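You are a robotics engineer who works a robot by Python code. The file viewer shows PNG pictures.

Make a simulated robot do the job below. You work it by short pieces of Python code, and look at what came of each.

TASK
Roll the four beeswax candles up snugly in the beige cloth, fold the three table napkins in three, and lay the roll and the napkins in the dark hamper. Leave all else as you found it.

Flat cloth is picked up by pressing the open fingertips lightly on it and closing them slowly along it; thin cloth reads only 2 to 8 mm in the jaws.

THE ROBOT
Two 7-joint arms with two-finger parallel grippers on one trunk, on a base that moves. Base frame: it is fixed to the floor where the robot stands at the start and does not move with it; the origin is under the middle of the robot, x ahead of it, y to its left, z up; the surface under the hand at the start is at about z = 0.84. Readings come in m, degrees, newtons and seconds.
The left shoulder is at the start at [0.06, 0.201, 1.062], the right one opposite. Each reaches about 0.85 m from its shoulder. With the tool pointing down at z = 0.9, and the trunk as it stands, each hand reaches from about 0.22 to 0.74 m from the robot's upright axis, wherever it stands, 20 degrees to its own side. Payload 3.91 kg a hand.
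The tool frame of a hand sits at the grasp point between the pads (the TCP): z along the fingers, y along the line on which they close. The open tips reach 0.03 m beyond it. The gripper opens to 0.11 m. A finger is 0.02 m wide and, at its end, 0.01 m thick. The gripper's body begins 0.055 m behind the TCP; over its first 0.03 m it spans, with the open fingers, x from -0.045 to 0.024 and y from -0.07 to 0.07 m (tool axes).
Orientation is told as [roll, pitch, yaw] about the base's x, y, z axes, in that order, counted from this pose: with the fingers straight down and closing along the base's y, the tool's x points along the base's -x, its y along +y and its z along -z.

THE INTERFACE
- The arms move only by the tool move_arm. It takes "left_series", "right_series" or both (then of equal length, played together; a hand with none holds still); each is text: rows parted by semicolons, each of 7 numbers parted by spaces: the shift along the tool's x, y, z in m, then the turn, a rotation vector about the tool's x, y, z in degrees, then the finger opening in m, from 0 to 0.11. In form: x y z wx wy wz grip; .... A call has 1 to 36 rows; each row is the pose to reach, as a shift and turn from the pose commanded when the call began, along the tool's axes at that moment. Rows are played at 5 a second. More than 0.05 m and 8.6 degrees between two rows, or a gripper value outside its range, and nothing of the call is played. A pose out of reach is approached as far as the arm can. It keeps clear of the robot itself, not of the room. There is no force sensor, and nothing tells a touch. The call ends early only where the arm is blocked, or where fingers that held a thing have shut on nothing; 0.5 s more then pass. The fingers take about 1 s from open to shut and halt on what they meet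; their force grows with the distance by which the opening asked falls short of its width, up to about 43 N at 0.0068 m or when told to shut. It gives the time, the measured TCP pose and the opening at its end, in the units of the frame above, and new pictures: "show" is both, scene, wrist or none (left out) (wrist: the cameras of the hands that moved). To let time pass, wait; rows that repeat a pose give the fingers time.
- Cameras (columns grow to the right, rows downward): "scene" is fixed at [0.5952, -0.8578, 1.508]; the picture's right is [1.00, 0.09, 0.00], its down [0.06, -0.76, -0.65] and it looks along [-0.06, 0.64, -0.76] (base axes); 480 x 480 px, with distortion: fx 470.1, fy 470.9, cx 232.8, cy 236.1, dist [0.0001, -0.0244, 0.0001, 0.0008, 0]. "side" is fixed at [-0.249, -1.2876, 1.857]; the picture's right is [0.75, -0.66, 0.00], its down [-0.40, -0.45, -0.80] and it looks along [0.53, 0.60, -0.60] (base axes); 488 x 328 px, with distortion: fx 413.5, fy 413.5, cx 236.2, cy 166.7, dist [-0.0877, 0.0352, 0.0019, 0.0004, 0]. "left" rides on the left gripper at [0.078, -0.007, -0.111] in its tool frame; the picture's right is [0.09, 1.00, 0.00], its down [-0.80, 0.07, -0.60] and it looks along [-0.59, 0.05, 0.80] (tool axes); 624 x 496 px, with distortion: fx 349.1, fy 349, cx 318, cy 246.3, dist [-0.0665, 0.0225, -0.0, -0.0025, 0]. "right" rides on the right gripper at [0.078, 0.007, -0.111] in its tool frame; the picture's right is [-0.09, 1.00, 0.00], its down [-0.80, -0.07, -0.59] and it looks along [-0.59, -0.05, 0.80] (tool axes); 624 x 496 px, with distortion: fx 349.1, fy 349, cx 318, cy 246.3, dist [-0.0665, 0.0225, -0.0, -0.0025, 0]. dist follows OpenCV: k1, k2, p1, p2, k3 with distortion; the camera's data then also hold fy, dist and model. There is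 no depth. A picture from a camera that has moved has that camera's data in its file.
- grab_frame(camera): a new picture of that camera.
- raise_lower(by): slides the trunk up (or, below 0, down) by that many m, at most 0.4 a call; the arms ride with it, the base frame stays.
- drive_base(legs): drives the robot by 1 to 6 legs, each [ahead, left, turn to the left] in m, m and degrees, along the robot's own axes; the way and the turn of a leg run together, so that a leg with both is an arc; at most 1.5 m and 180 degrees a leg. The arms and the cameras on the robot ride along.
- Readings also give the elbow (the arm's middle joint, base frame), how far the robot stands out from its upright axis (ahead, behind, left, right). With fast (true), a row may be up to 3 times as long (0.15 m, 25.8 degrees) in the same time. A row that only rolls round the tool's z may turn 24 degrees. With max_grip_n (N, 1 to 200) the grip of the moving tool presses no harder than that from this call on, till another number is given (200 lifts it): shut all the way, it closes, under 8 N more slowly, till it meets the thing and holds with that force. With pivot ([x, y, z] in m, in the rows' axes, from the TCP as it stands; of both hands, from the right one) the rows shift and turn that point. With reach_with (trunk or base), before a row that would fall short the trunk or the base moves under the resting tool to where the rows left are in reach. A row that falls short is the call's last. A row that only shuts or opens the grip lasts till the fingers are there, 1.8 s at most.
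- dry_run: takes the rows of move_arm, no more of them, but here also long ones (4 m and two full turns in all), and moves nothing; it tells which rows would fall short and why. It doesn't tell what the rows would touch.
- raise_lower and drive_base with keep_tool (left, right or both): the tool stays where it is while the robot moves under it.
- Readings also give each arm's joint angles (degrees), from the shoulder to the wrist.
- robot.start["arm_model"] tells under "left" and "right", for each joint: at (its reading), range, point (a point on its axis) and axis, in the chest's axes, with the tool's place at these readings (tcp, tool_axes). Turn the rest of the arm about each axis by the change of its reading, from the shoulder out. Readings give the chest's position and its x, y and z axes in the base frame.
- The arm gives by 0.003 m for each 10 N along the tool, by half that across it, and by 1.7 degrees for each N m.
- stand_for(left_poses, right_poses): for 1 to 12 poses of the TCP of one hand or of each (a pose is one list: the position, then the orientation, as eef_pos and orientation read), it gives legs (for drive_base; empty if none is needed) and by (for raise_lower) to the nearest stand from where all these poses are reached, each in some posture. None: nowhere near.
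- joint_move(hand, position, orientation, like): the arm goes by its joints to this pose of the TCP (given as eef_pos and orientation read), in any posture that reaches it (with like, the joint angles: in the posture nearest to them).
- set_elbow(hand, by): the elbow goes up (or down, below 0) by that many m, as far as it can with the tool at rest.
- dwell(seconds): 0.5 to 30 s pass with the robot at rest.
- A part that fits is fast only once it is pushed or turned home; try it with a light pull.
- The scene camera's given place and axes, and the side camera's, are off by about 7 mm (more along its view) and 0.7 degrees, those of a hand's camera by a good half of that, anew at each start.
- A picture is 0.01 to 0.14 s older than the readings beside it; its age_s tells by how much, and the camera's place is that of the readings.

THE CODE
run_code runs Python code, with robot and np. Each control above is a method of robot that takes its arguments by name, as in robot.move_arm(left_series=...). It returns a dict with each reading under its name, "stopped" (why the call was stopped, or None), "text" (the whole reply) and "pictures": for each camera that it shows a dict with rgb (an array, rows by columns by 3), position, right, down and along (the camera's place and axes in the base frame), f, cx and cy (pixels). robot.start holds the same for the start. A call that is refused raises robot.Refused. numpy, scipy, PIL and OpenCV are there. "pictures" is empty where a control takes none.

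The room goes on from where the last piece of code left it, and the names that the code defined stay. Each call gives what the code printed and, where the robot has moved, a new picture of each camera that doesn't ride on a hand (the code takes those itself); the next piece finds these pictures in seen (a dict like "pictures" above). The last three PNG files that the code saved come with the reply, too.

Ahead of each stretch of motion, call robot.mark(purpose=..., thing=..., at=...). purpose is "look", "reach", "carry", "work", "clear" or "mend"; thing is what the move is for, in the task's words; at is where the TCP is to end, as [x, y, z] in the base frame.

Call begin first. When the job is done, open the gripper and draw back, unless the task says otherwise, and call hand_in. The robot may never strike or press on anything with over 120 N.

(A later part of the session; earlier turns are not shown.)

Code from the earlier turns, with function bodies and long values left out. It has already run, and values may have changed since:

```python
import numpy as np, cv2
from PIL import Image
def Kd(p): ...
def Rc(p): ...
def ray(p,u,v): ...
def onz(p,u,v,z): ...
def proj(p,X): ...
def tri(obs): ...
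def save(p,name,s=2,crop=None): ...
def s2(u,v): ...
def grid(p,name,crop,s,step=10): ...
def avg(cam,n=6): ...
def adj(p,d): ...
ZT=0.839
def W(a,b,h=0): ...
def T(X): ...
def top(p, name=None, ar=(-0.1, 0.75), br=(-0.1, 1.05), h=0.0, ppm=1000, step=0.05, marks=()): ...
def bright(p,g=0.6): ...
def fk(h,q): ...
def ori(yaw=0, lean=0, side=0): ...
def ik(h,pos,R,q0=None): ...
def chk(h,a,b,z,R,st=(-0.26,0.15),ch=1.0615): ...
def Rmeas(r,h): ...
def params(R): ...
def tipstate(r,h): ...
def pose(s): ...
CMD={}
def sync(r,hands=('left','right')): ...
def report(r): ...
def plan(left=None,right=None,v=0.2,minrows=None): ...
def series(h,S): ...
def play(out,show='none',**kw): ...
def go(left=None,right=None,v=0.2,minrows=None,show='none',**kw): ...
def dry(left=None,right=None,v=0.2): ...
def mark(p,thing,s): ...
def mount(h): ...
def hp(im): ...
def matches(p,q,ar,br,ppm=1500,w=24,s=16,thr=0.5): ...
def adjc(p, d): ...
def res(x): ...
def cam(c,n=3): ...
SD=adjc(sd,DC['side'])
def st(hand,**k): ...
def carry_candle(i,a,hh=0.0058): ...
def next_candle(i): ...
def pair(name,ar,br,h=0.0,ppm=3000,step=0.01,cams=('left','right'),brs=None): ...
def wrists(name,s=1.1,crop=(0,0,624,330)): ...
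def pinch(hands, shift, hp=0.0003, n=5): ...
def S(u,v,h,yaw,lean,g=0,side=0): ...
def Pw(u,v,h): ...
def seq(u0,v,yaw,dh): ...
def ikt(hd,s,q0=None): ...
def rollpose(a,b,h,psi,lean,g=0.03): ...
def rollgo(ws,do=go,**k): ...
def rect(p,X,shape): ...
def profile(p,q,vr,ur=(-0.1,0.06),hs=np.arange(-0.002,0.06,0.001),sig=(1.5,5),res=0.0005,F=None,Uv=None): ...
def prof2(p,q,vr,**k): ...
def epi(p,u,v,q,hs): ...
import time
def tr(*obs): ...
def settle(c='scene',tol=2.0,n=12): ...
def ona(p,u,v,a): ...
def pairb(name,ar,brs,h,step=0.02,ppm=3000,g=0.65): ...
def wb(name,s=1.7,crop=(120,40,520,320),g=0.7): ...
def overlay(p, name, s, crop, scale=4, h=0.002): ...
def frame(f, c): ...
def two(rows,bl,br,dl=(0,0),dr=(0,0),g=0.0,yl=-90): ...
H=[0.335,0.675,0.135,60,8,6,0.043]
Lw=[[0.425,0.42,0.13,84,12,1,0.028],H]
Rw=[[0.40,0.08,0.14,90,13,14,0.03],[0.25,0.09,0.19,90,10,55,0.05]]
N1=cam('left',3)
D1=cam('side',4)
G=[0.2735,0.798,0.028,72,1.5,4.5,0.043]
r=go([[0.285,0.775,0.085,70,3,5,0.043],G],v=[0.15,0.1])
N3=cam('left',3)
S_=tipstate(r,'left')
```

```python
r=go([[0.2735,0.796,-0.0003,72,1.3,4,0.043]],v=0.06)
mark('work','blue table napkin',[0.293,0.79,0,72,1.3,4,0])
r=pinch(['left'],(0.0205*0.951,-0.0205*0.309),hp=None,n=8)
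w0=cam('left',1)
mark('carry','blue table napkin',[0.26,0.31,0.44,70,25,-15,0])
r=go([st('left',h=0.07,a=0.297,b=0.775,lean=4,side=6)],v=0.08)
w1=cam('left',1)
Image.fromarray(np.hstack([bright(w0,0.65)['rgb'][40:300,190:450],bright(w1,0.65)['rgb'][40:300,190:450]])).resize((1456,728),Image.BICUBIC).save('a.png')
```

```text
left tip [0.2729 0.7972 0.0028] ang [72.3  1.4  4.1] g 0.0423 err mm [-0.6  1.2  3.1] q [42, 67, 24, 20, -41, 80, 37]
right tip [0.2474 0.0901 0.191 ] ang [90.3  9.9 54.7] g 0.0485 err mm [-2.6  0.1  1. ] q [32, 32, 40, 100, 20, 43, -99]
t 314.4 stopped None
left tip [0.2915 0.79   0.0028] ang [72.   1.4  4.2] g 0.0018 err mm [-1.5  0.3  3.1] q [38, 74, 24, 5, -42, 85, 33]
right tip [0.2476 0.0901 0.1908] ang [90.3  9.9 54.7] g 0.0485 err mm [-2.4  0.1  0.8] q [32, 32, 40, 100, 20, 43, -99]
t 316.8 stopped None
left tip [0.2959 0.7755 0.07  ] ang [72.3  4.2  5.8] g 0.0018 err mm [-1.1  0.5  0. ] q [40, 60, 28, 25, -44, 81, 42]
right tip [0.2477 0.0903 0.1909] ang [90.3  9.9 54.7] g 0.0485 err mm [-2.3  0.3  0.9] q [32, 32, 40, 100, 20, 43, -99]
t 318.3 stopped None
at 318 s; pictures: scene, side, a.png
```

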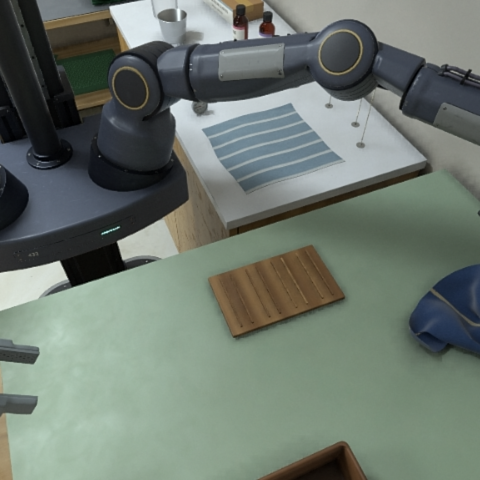

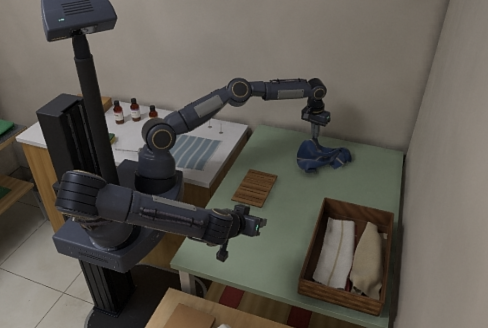

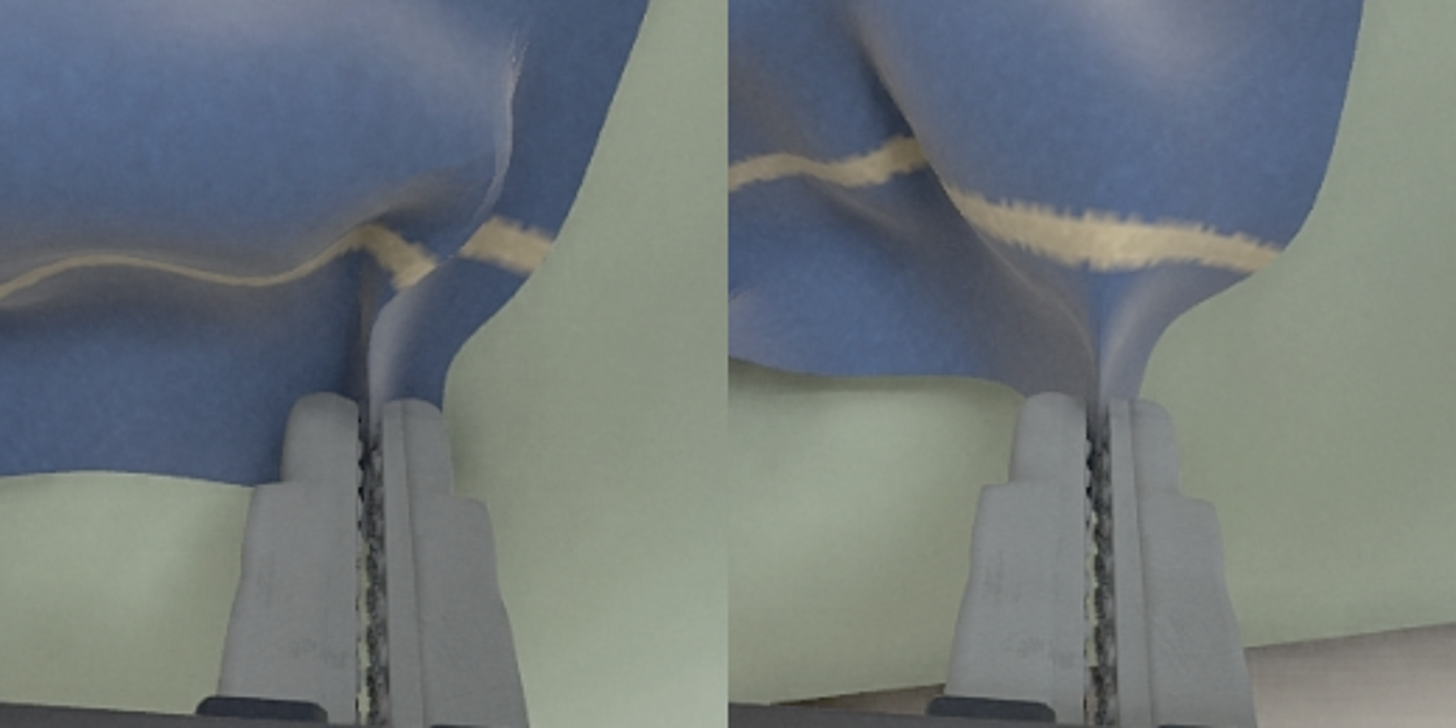

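```python
E=[0.27,0.31,0.44,108,25,-15,0]
Lw=[[0.30,0.74,0.2,78,13,12,0],[0.29,0.67,0.36,86,27,16,0],[0.275,0.51,0.44,96,32,3,0],E]
RP=[0.225,0.125,0.205,85,18,67,0.045]
c=CMD['right']; Rw=[list(c+(np.array(RP)-c)*k) for k in (0.1,0.35,0.7,1.0)]
dry(Lw,Rw)
r=go(Lw,Rw,v=[0.17,0.17,0.16,0.13])
time.sleep(1.5); settle()
S2=cam('scene',1); D2=cam('side',1); R2=cam('right',1)
grid(bright(S2,0.65),'b.png',(100,140,320,440),4,10)
grid(bright(D2,0.55),'c.png',(235,95,315,230),9,5)
grid(bright(R2,0.75),'a.png',(160,0,480,310),3.5,20)
```

```text
17 rows: every row is in reach
left tip [0.269  0.3105 0.4407] ang [108.   25.3 -15.2] g 0.0018 err mm [-1.   0.5  0.7] q [6, 20, 42, 59, -30, 86, 134]
right tip [0.2228 0.1244 0.2058] ang [85.  17.8 66.9] g 0.0455 err mm [-2.2 -0.6  0.8] q [45, 35, 55, 113, 38, 26, -109]
t 323.4 stopped None
settled 1 0
at 325 s; pictures: scene, side, b.png, c.png, a.png
```

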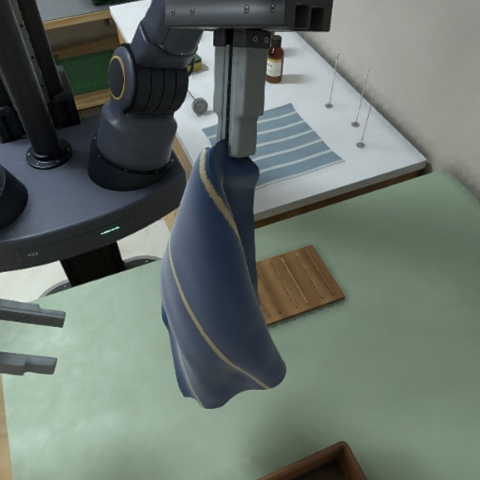

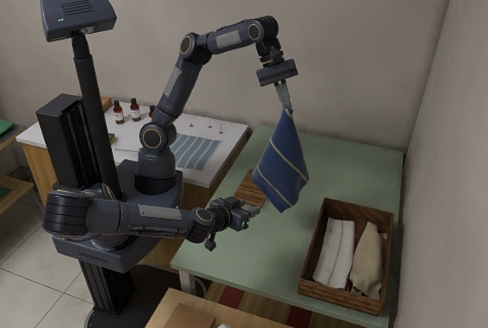

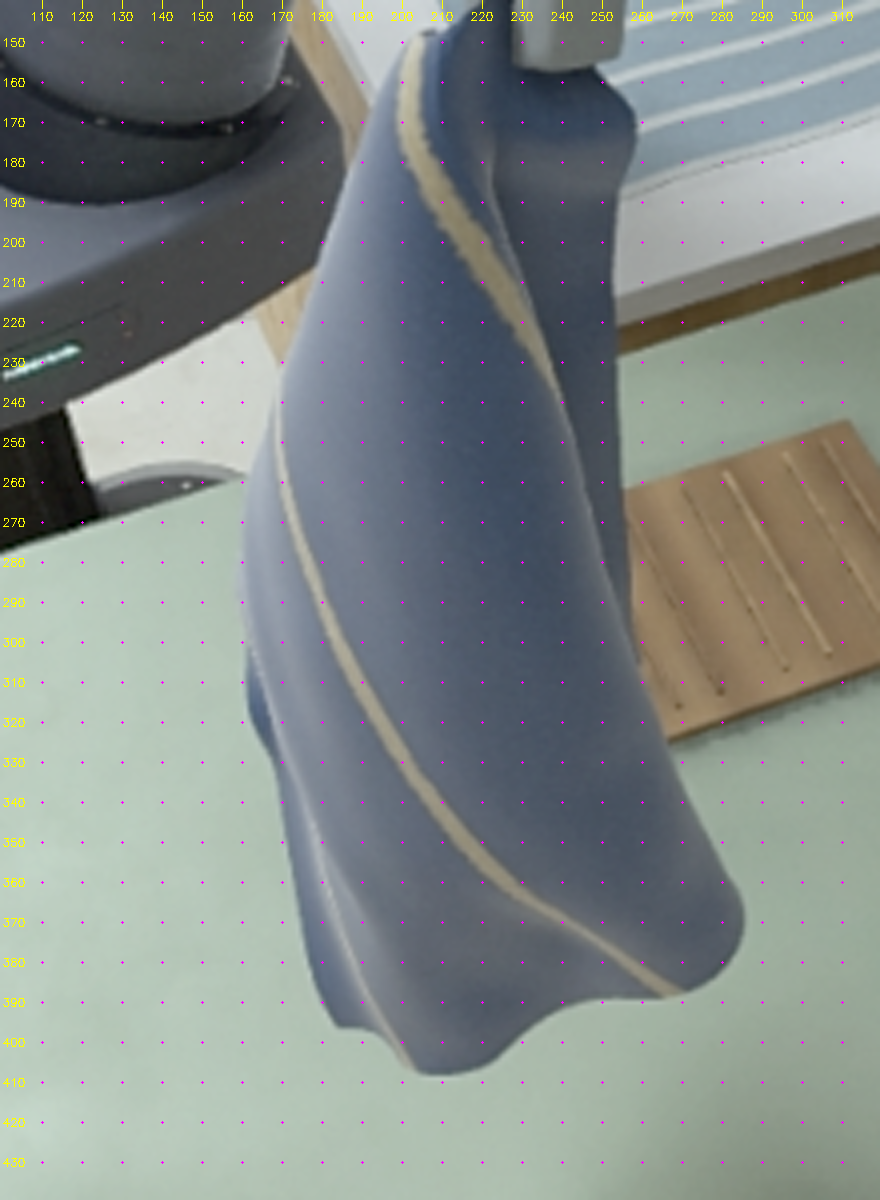

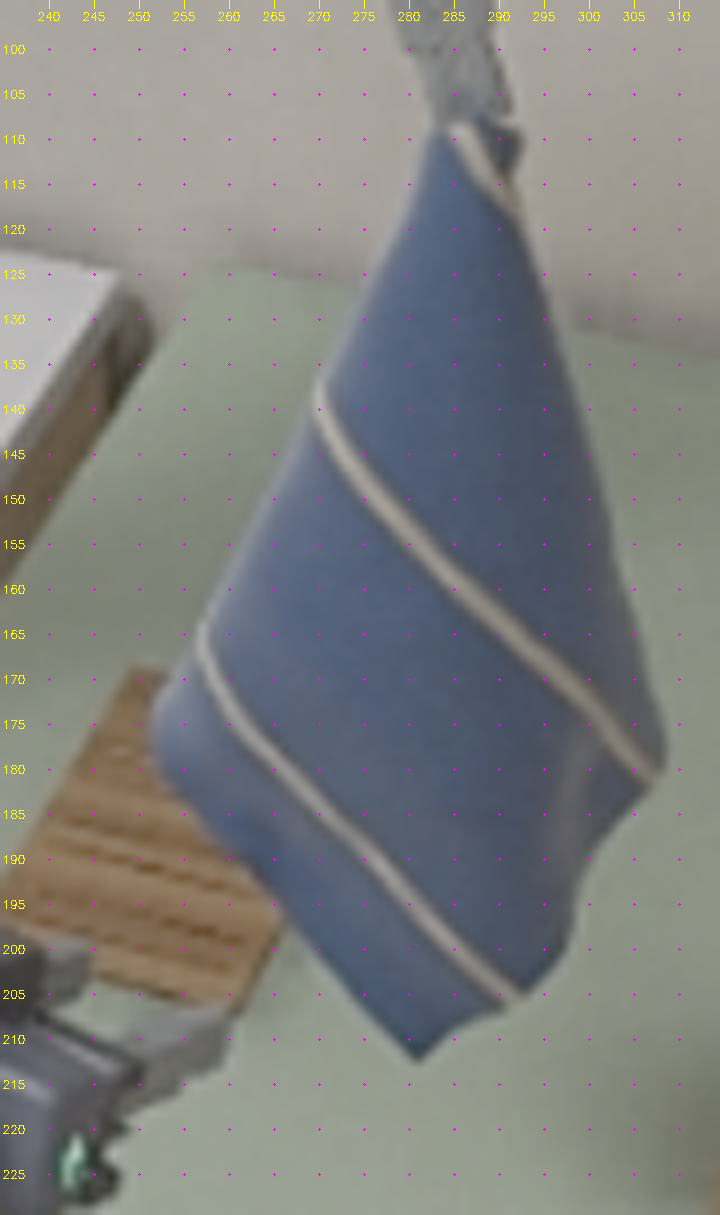

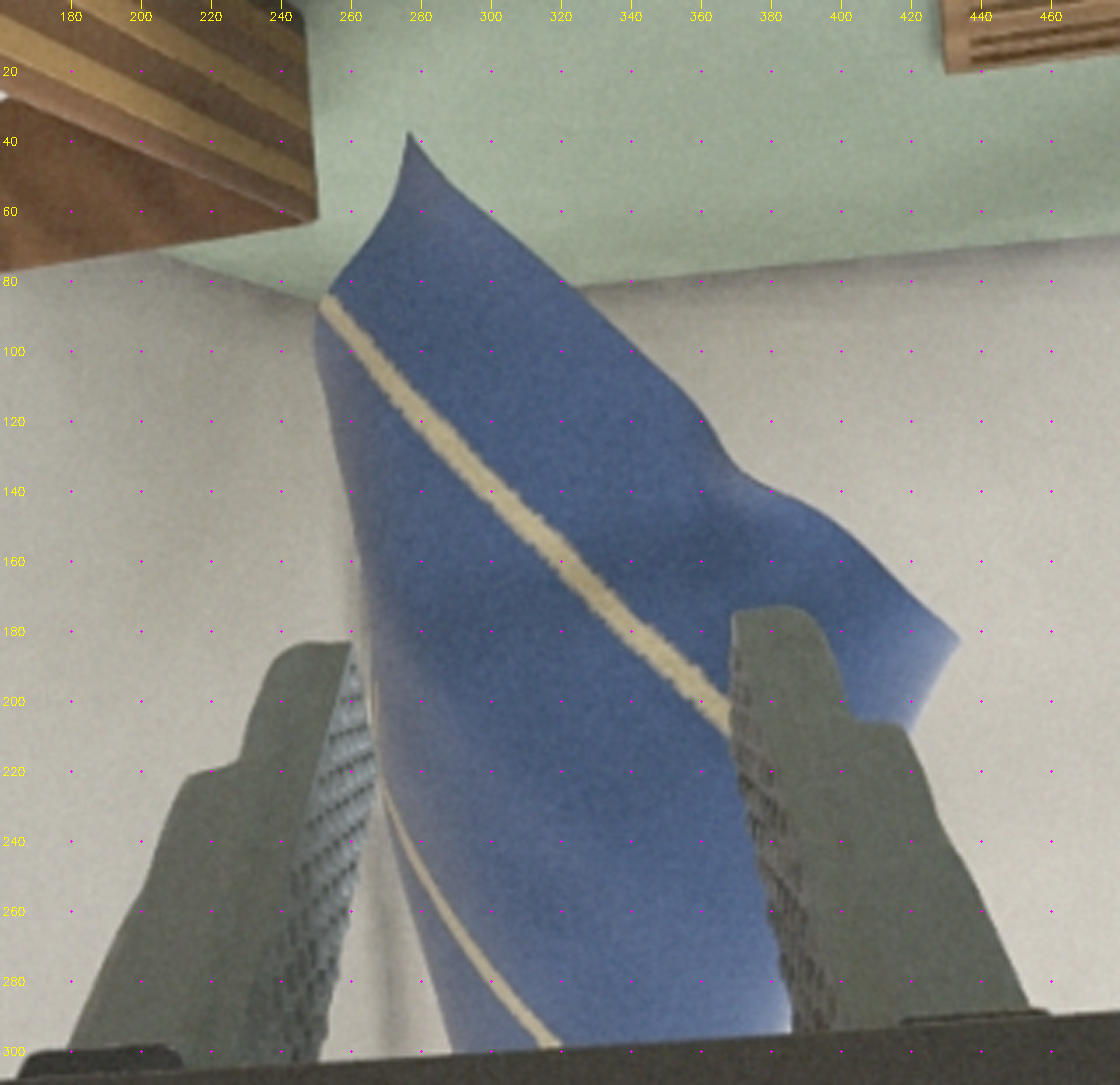

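```python
N2=cam('left',2)
grid(bright(N2,0.7),'a.png',(180,20,480,310),3.5,20)
tr((R2,276.5,37),(S2,184,396),(D2,281,212.5))
tr((R2,434,182),(D2,251.5,177))
```

```text
[0.2909 0.2343 0.1017] [[-1.4, -0.3], [0.4, -0.2], [-0.3, -0.1]]
[0.1806 0.2498 0.2088] [[-4.8, -1.8], [-1.0, -0.6]]
at 325 s; pictures: a.png
```

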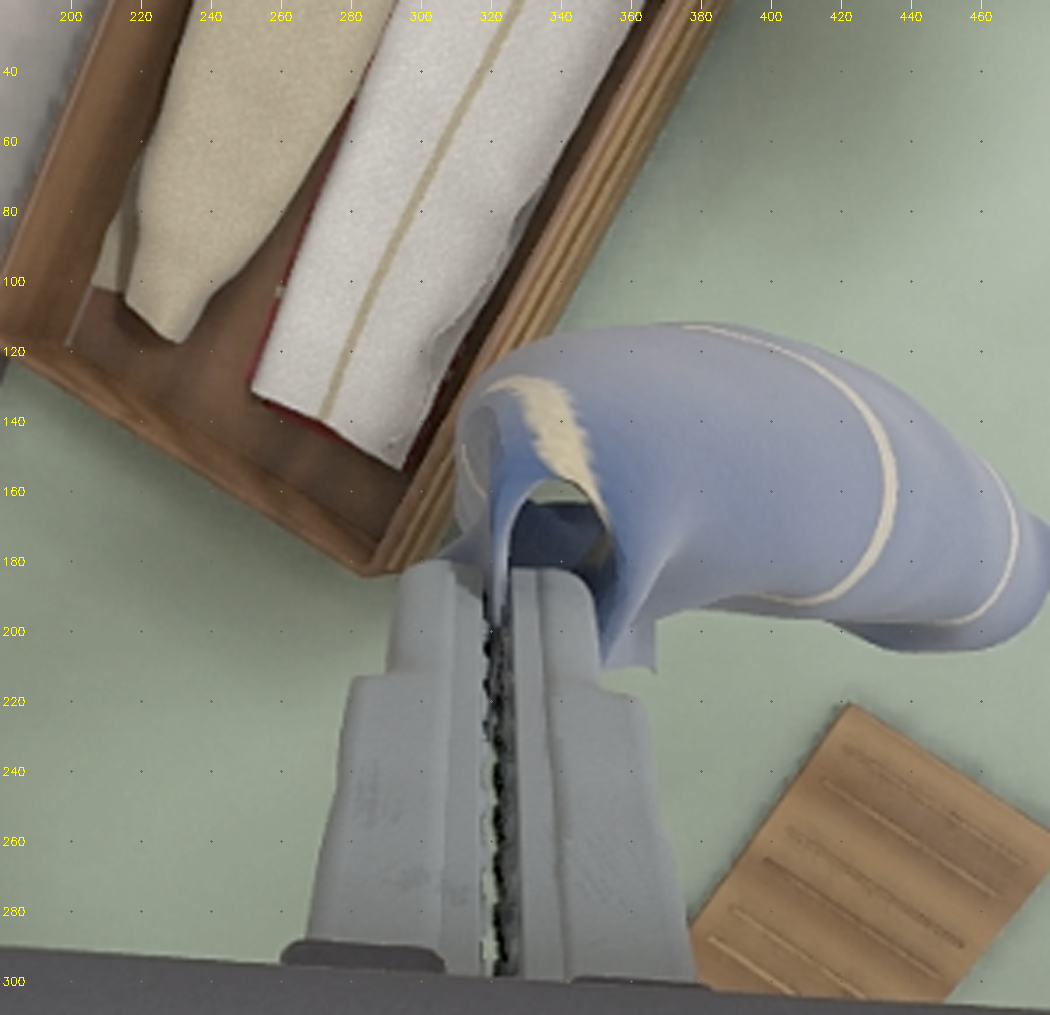

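```python
mark('work','blue table napkin',[0.27,0.31,0.44,-35,25,-15,0])
r=go([[0.27,0.31,0.44,-35,25,-15,0]])
time.sleep(1.5); settle()
S2=cam('scene',1); D2=cam('side',1); R2=cam('right',1)
grid(bright(S2,0.65),'b.png',(100,140,320,440),4,10)
grid(bright(D2,0.55),'c.png',(235,95,315,230),9,5)
grid(bright(R2,0.7),'a.png',(160,0,480,310),3.5,20)
```

```text
left tip [0.2687 0.3109 0.4411] ang [-34.9  24.8 -15.2] g 0.0018 err mm [-1.3  0.9  1.1] q [15, 26, 63, 58, -42, 90, -3]
right tip [0.223  0.1243 0.2058] ang [85.  17.8 66.9] g 0.0455 err mm [-2.  -0.7  0.8] q [45, 35, 55, 113, 38, 26, -109]
t 330.5 stopped None
settled 0 0
at 331 s; pictures: scene, side, b.png, c.png, a.png
```

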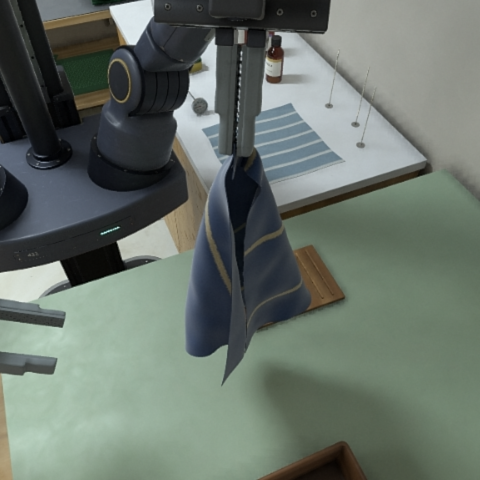

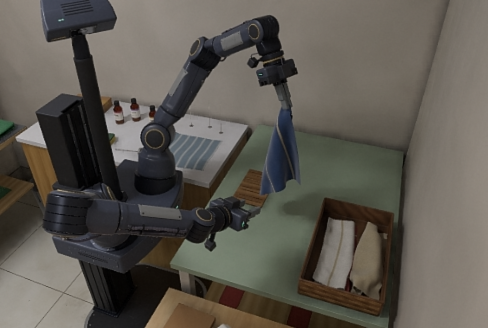

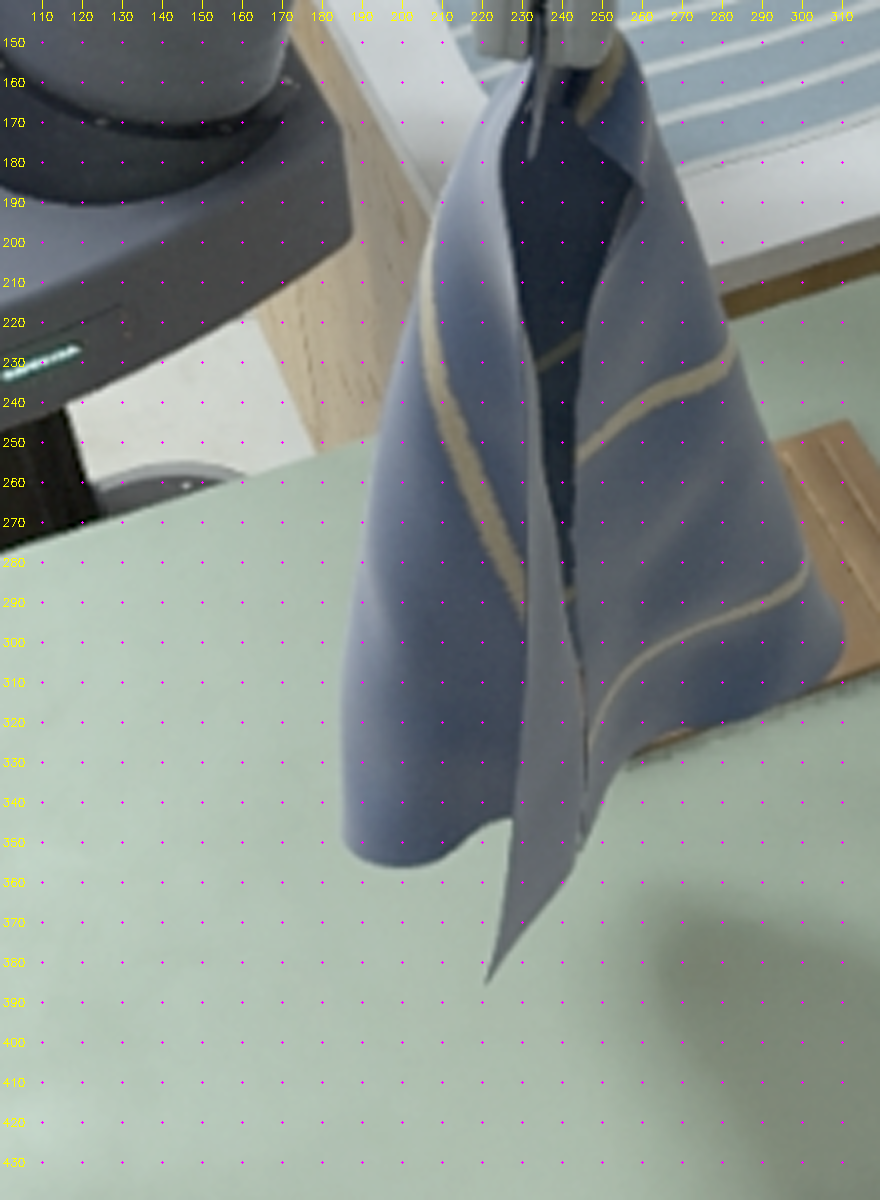

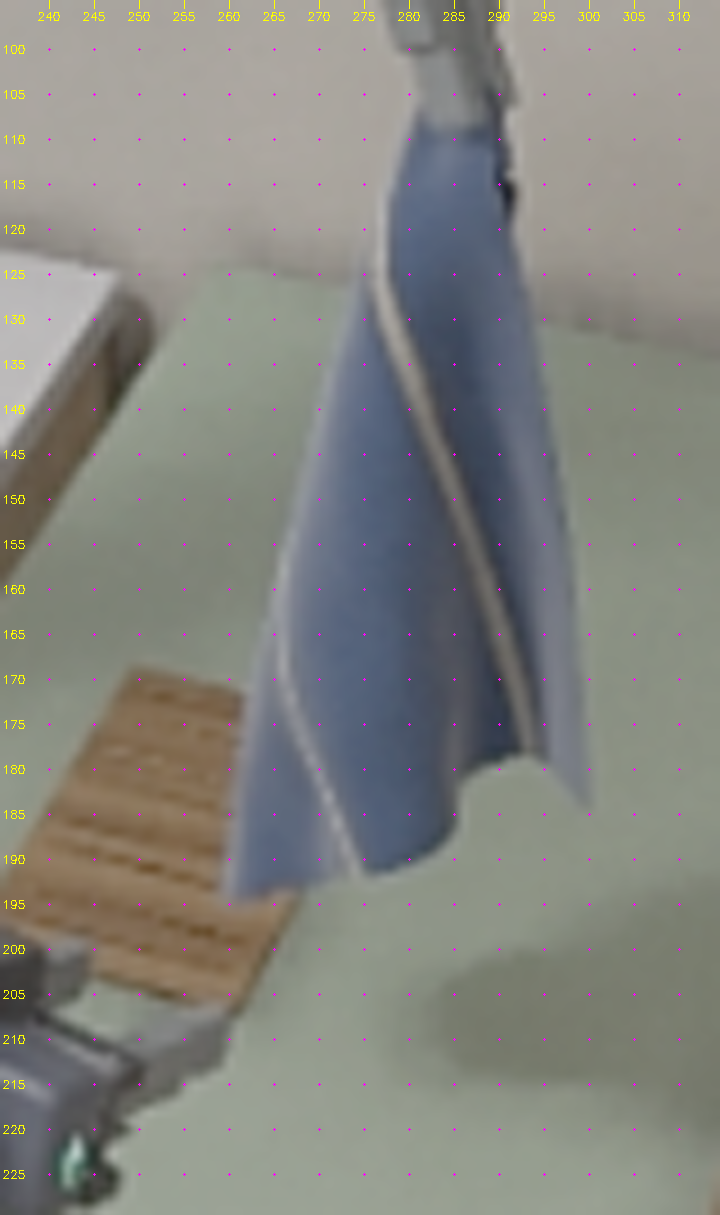

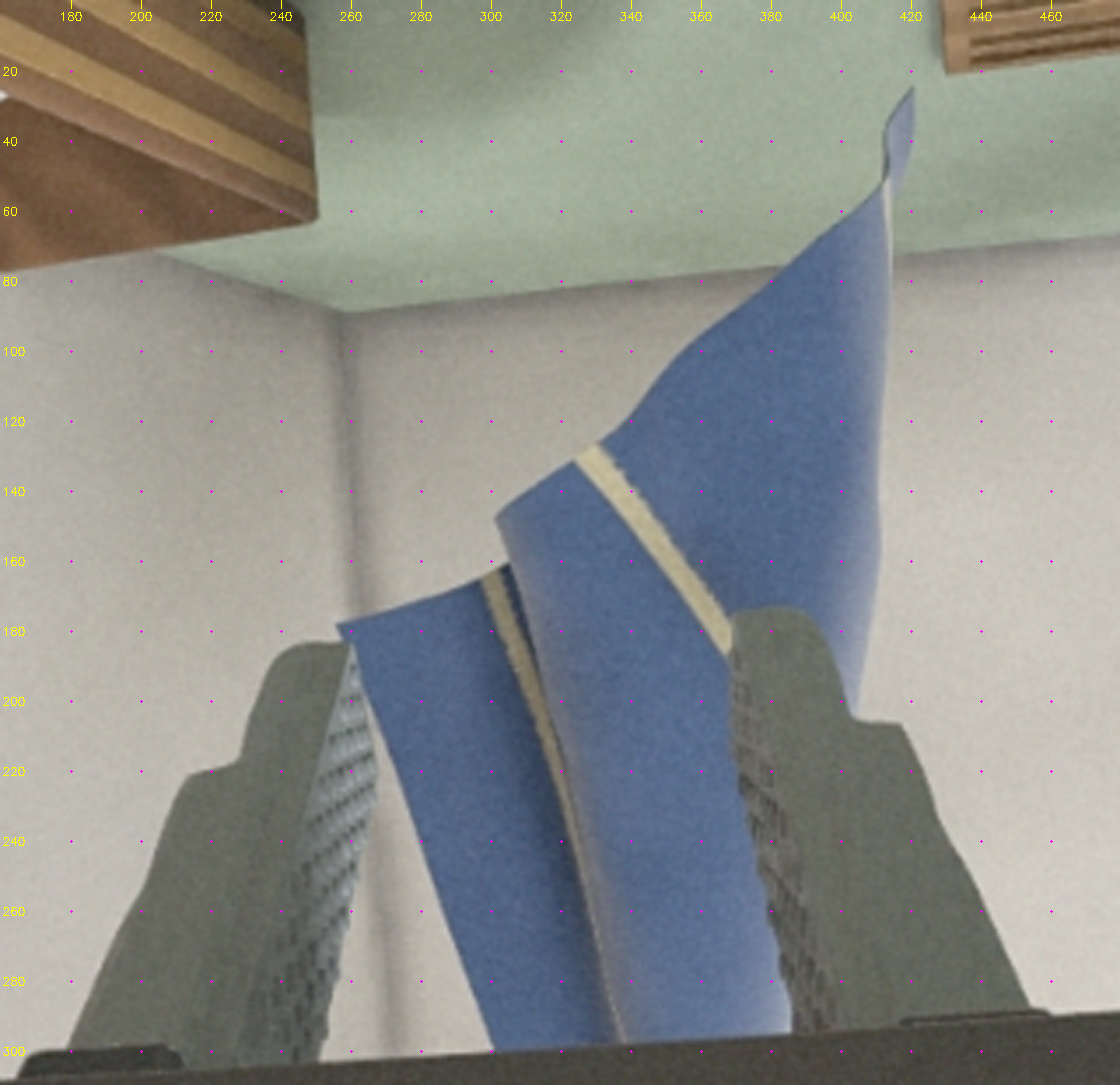

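```python
tr((S2,221,385.5),(R2,256,177.5),(D2,300.5,184.5))
tr((R2,299.5,163.5),(D2,293.5,178.5))
for h in (0.18,0.19,0.2,0.21): print(h,np.round(T(onz(S2,244,353,ZT+h)),4),np.round(T(onz(S2,250,318,ZT+h+0.03)),4))
grid(bright(S2,0.55),'a.png',(205,280,275,395),9,10)
```

```text
[0.337  0.2676 0.206 ] [[1.0, 0.3], [-1.6, 0.0], [-0.6, -0.2]]
[0.3076 0.3044 0.195 ] [[-1.1, -0.7], [-0.2, -0.3]]
0.18 [0.3016 0.3082 0.18  ] [0.2789 0.3251 0.21  ]
0.19 [0.306  0.3061 0.19  ] [0.284  0.3224 0.22  ]
0.2 [0.3103 0.304  0.2   ] [0.2891 0.3198 0.23  ]
0.21 [0.3146 0.3019 0.21  ] [0.2942 0.3172 0.24  ]
at 331 s; pictures: a.png
```

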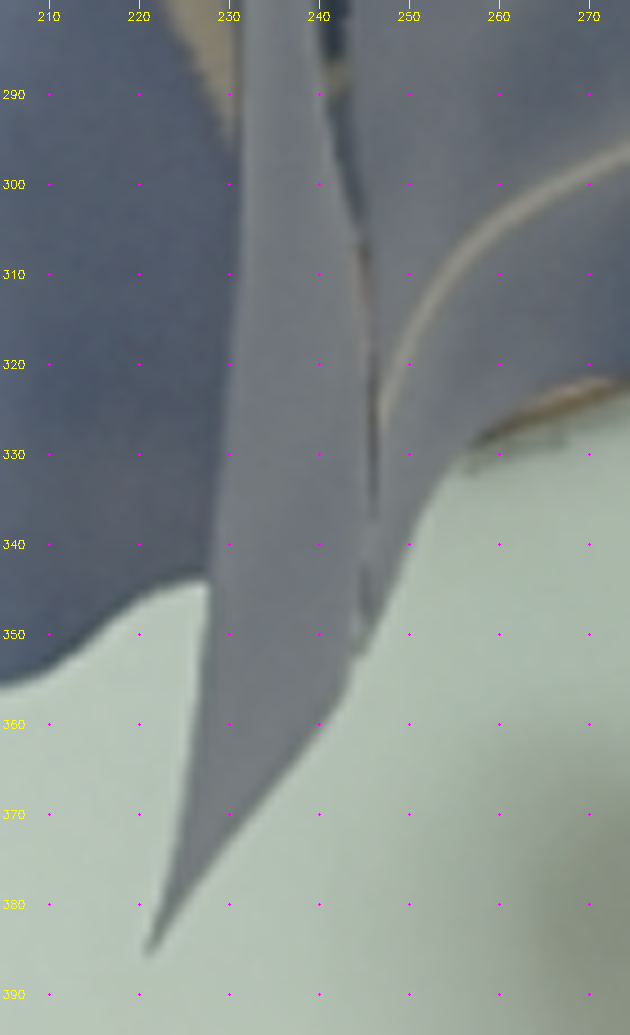

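```python
RP=[0.265,0.135,0.225,88,9,72,0.04]
mark('reach','second corner of the blue table napkin',[0.29,0.255,0.21,88,9,72,0])
r=go([[0.27,0.31,0.44,-82,25,-15,0]],[RP],minrows=8)
time.sleep(1); settle()
S2=cam('scene',1); D2=cam('side',1); R2=cam('right',1)
grid(bright(S2,0.65),'b.png',(100,140,320,440),4,10)
grid(bright(D2,0.55),'c.png',(235,95,315,230),9,5)
grid(bright(R2,0.7),'a.png',(160,0,480,310),3.5,20)
```

```text
left tip [0.268  0.3108 0.4407] ang [-81.7  25.  -15. ] g 0.0018 err mm [-2.   0.8  0.7] q [18, 28, 70, 58, -46, 92, -48]
right tip [0.2625 0.135  0.2255] ang [88.1  9.1 71.9] g 0.0396 err mm [-2.5  0.   0.5] q [36, 42, 49, 97, 31, 42, -104]
t 333.2 stopped None
settled 1 0
at 335 s; pictures: scene, side, b.png, c.png, a.png
```

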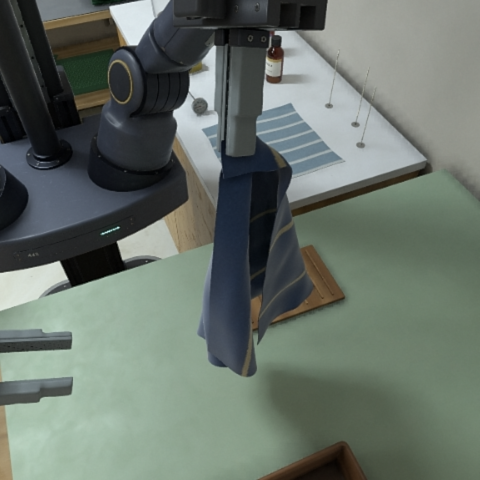

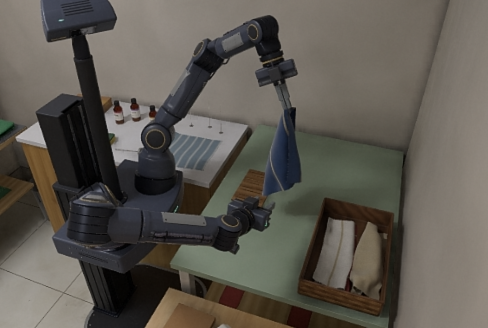

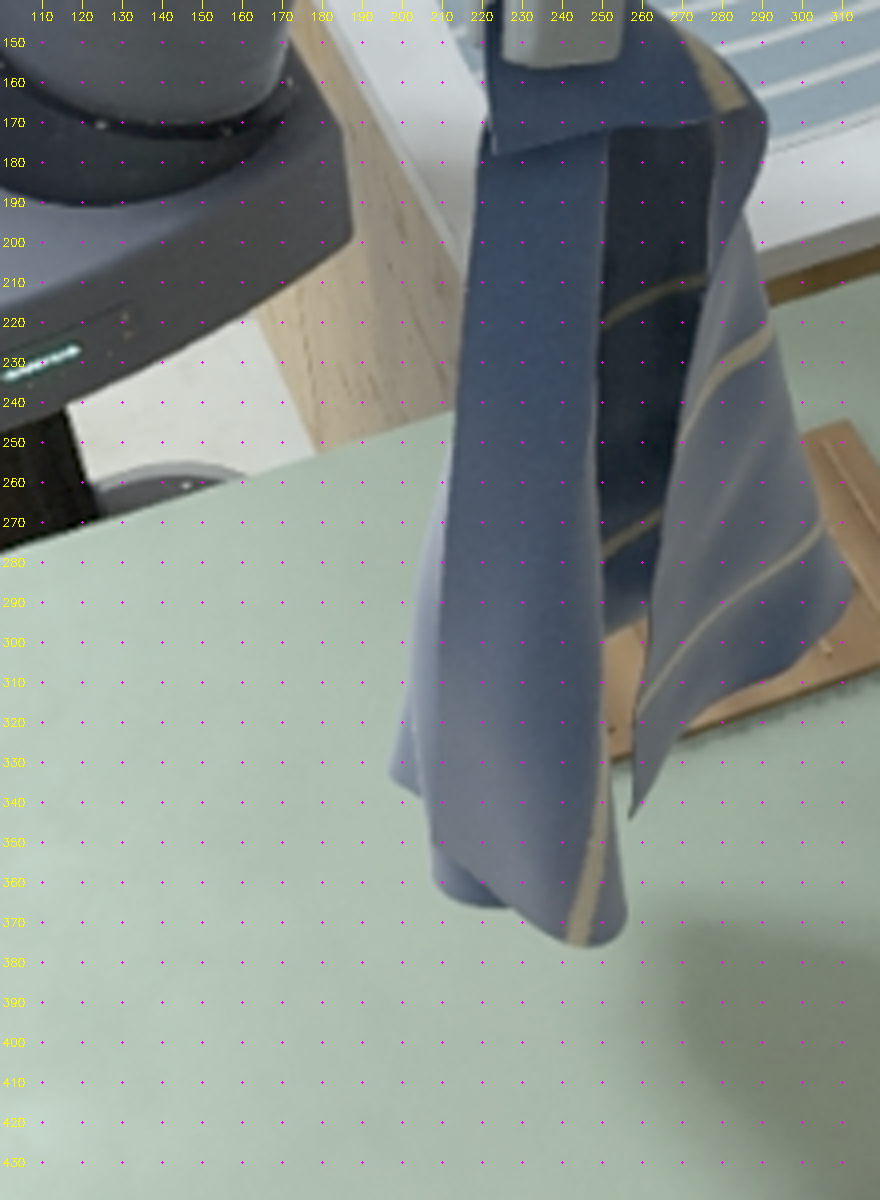

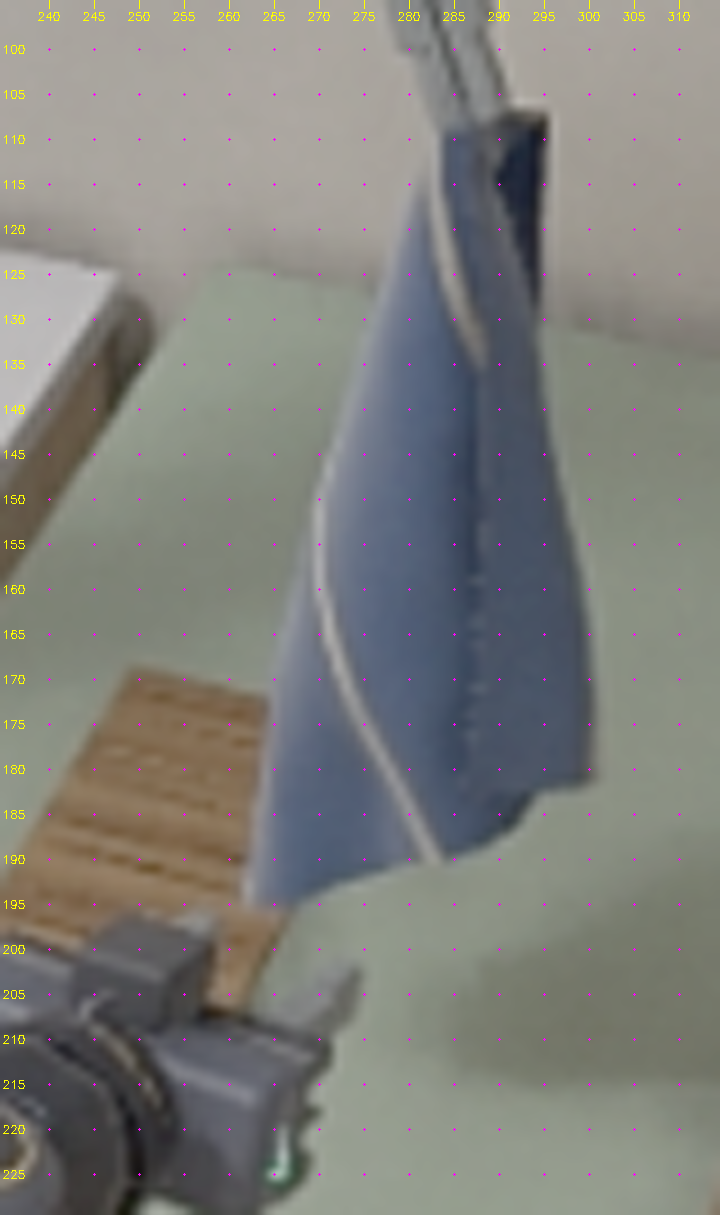

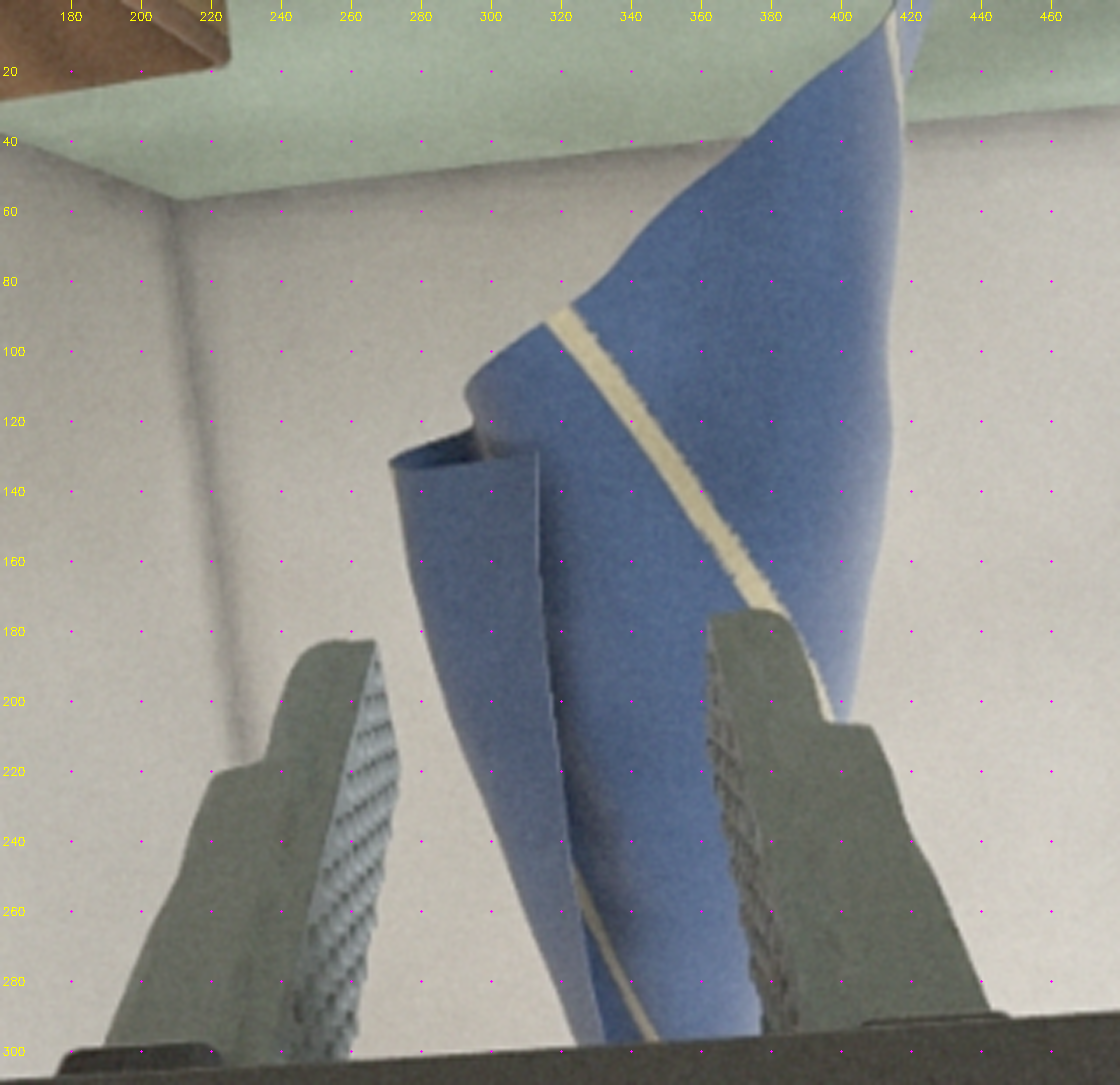

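```python
N2=cam('left',2)
grid(bright(N2,0.7),'a.png',(180,20,480,310),3.5,20)
tr((R2,313.5,128.5),(S2,211,353))
tr((R2,313.5,128.5),(D2,286,183))
tr((R2,271,131.5),(D2,301,181))
epi(S2,257,344.5,N2,[0.17,0.18,0.19,0.2,0.21])
```

```text
[0.2915 0.2724 0.1953] [[-2.8, -1.2], [-0.4, -2.3]]
[0.2906 0.2729 0.1957] [[-1.6, -0.7], [-0.3, -0.3]]
[0.3339 0.2981 0.1961] [[-0.7, -0.4], [-0.2, -0.2]]
0.17 [0.2935 0.3286] [245.1 -39.8]
0.18 [0.2979 0.3261] [252.2 -31. ]
0.19 [0.3023 0.3236] [259.4 -22.1]
0.2 [0.3067 0.3212] [266.6 -13. ]
0.21 [0.3111 0.3187] [274.   -3.9]
at 335 s; pictures: a.png
```

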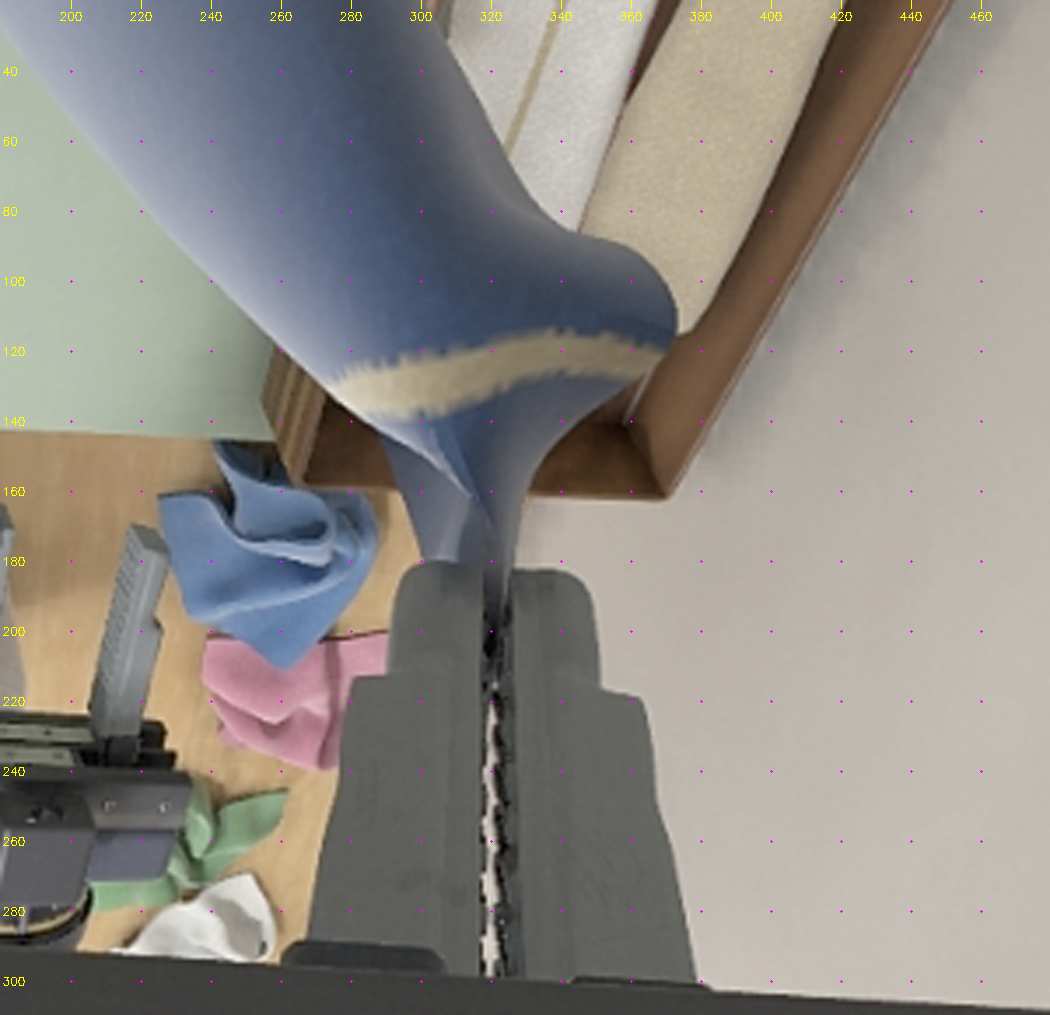

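```python
mark('mend','blue table napkin',[0.25,0.31,0.44,-52,25,-15,0])
r=go([[0.25,0.31,0.44,-52,25,-15,0]],minrows=6)
time.sleep(1); settle()
S2=cam('scene',1); D2=cam('side',1); R2=cam('right',1)
grid(bright(S2,0.65),'b.png',(100,140,320,440),4,10)
grid(bright(D2,0.55),'c.png',(235,95,315,230),9,5)
grid(bright(R2,0.7),'a.png',(160,0,480,310),3.5,20)
```

```text
left tip [0.2488 0.3105 0.4398] ang [-51.9  24.9 -15.1] g 0.0018 err mm [-1.2  0.5 -0.2] q [21, 23, 68, 63, -40, 89, -18]
right tip [0.2628 0.135  0.2253] ang [88.1  9.1 71.9] g 0.0396 err mm [-2.2 -0.   0.3] q [36, 42, 49, 97, 31, 42, -104]
t 336.2 stopped None
settled 1 0
at 338 s; pictures: scene, side, b.png, c.png, a.png
```

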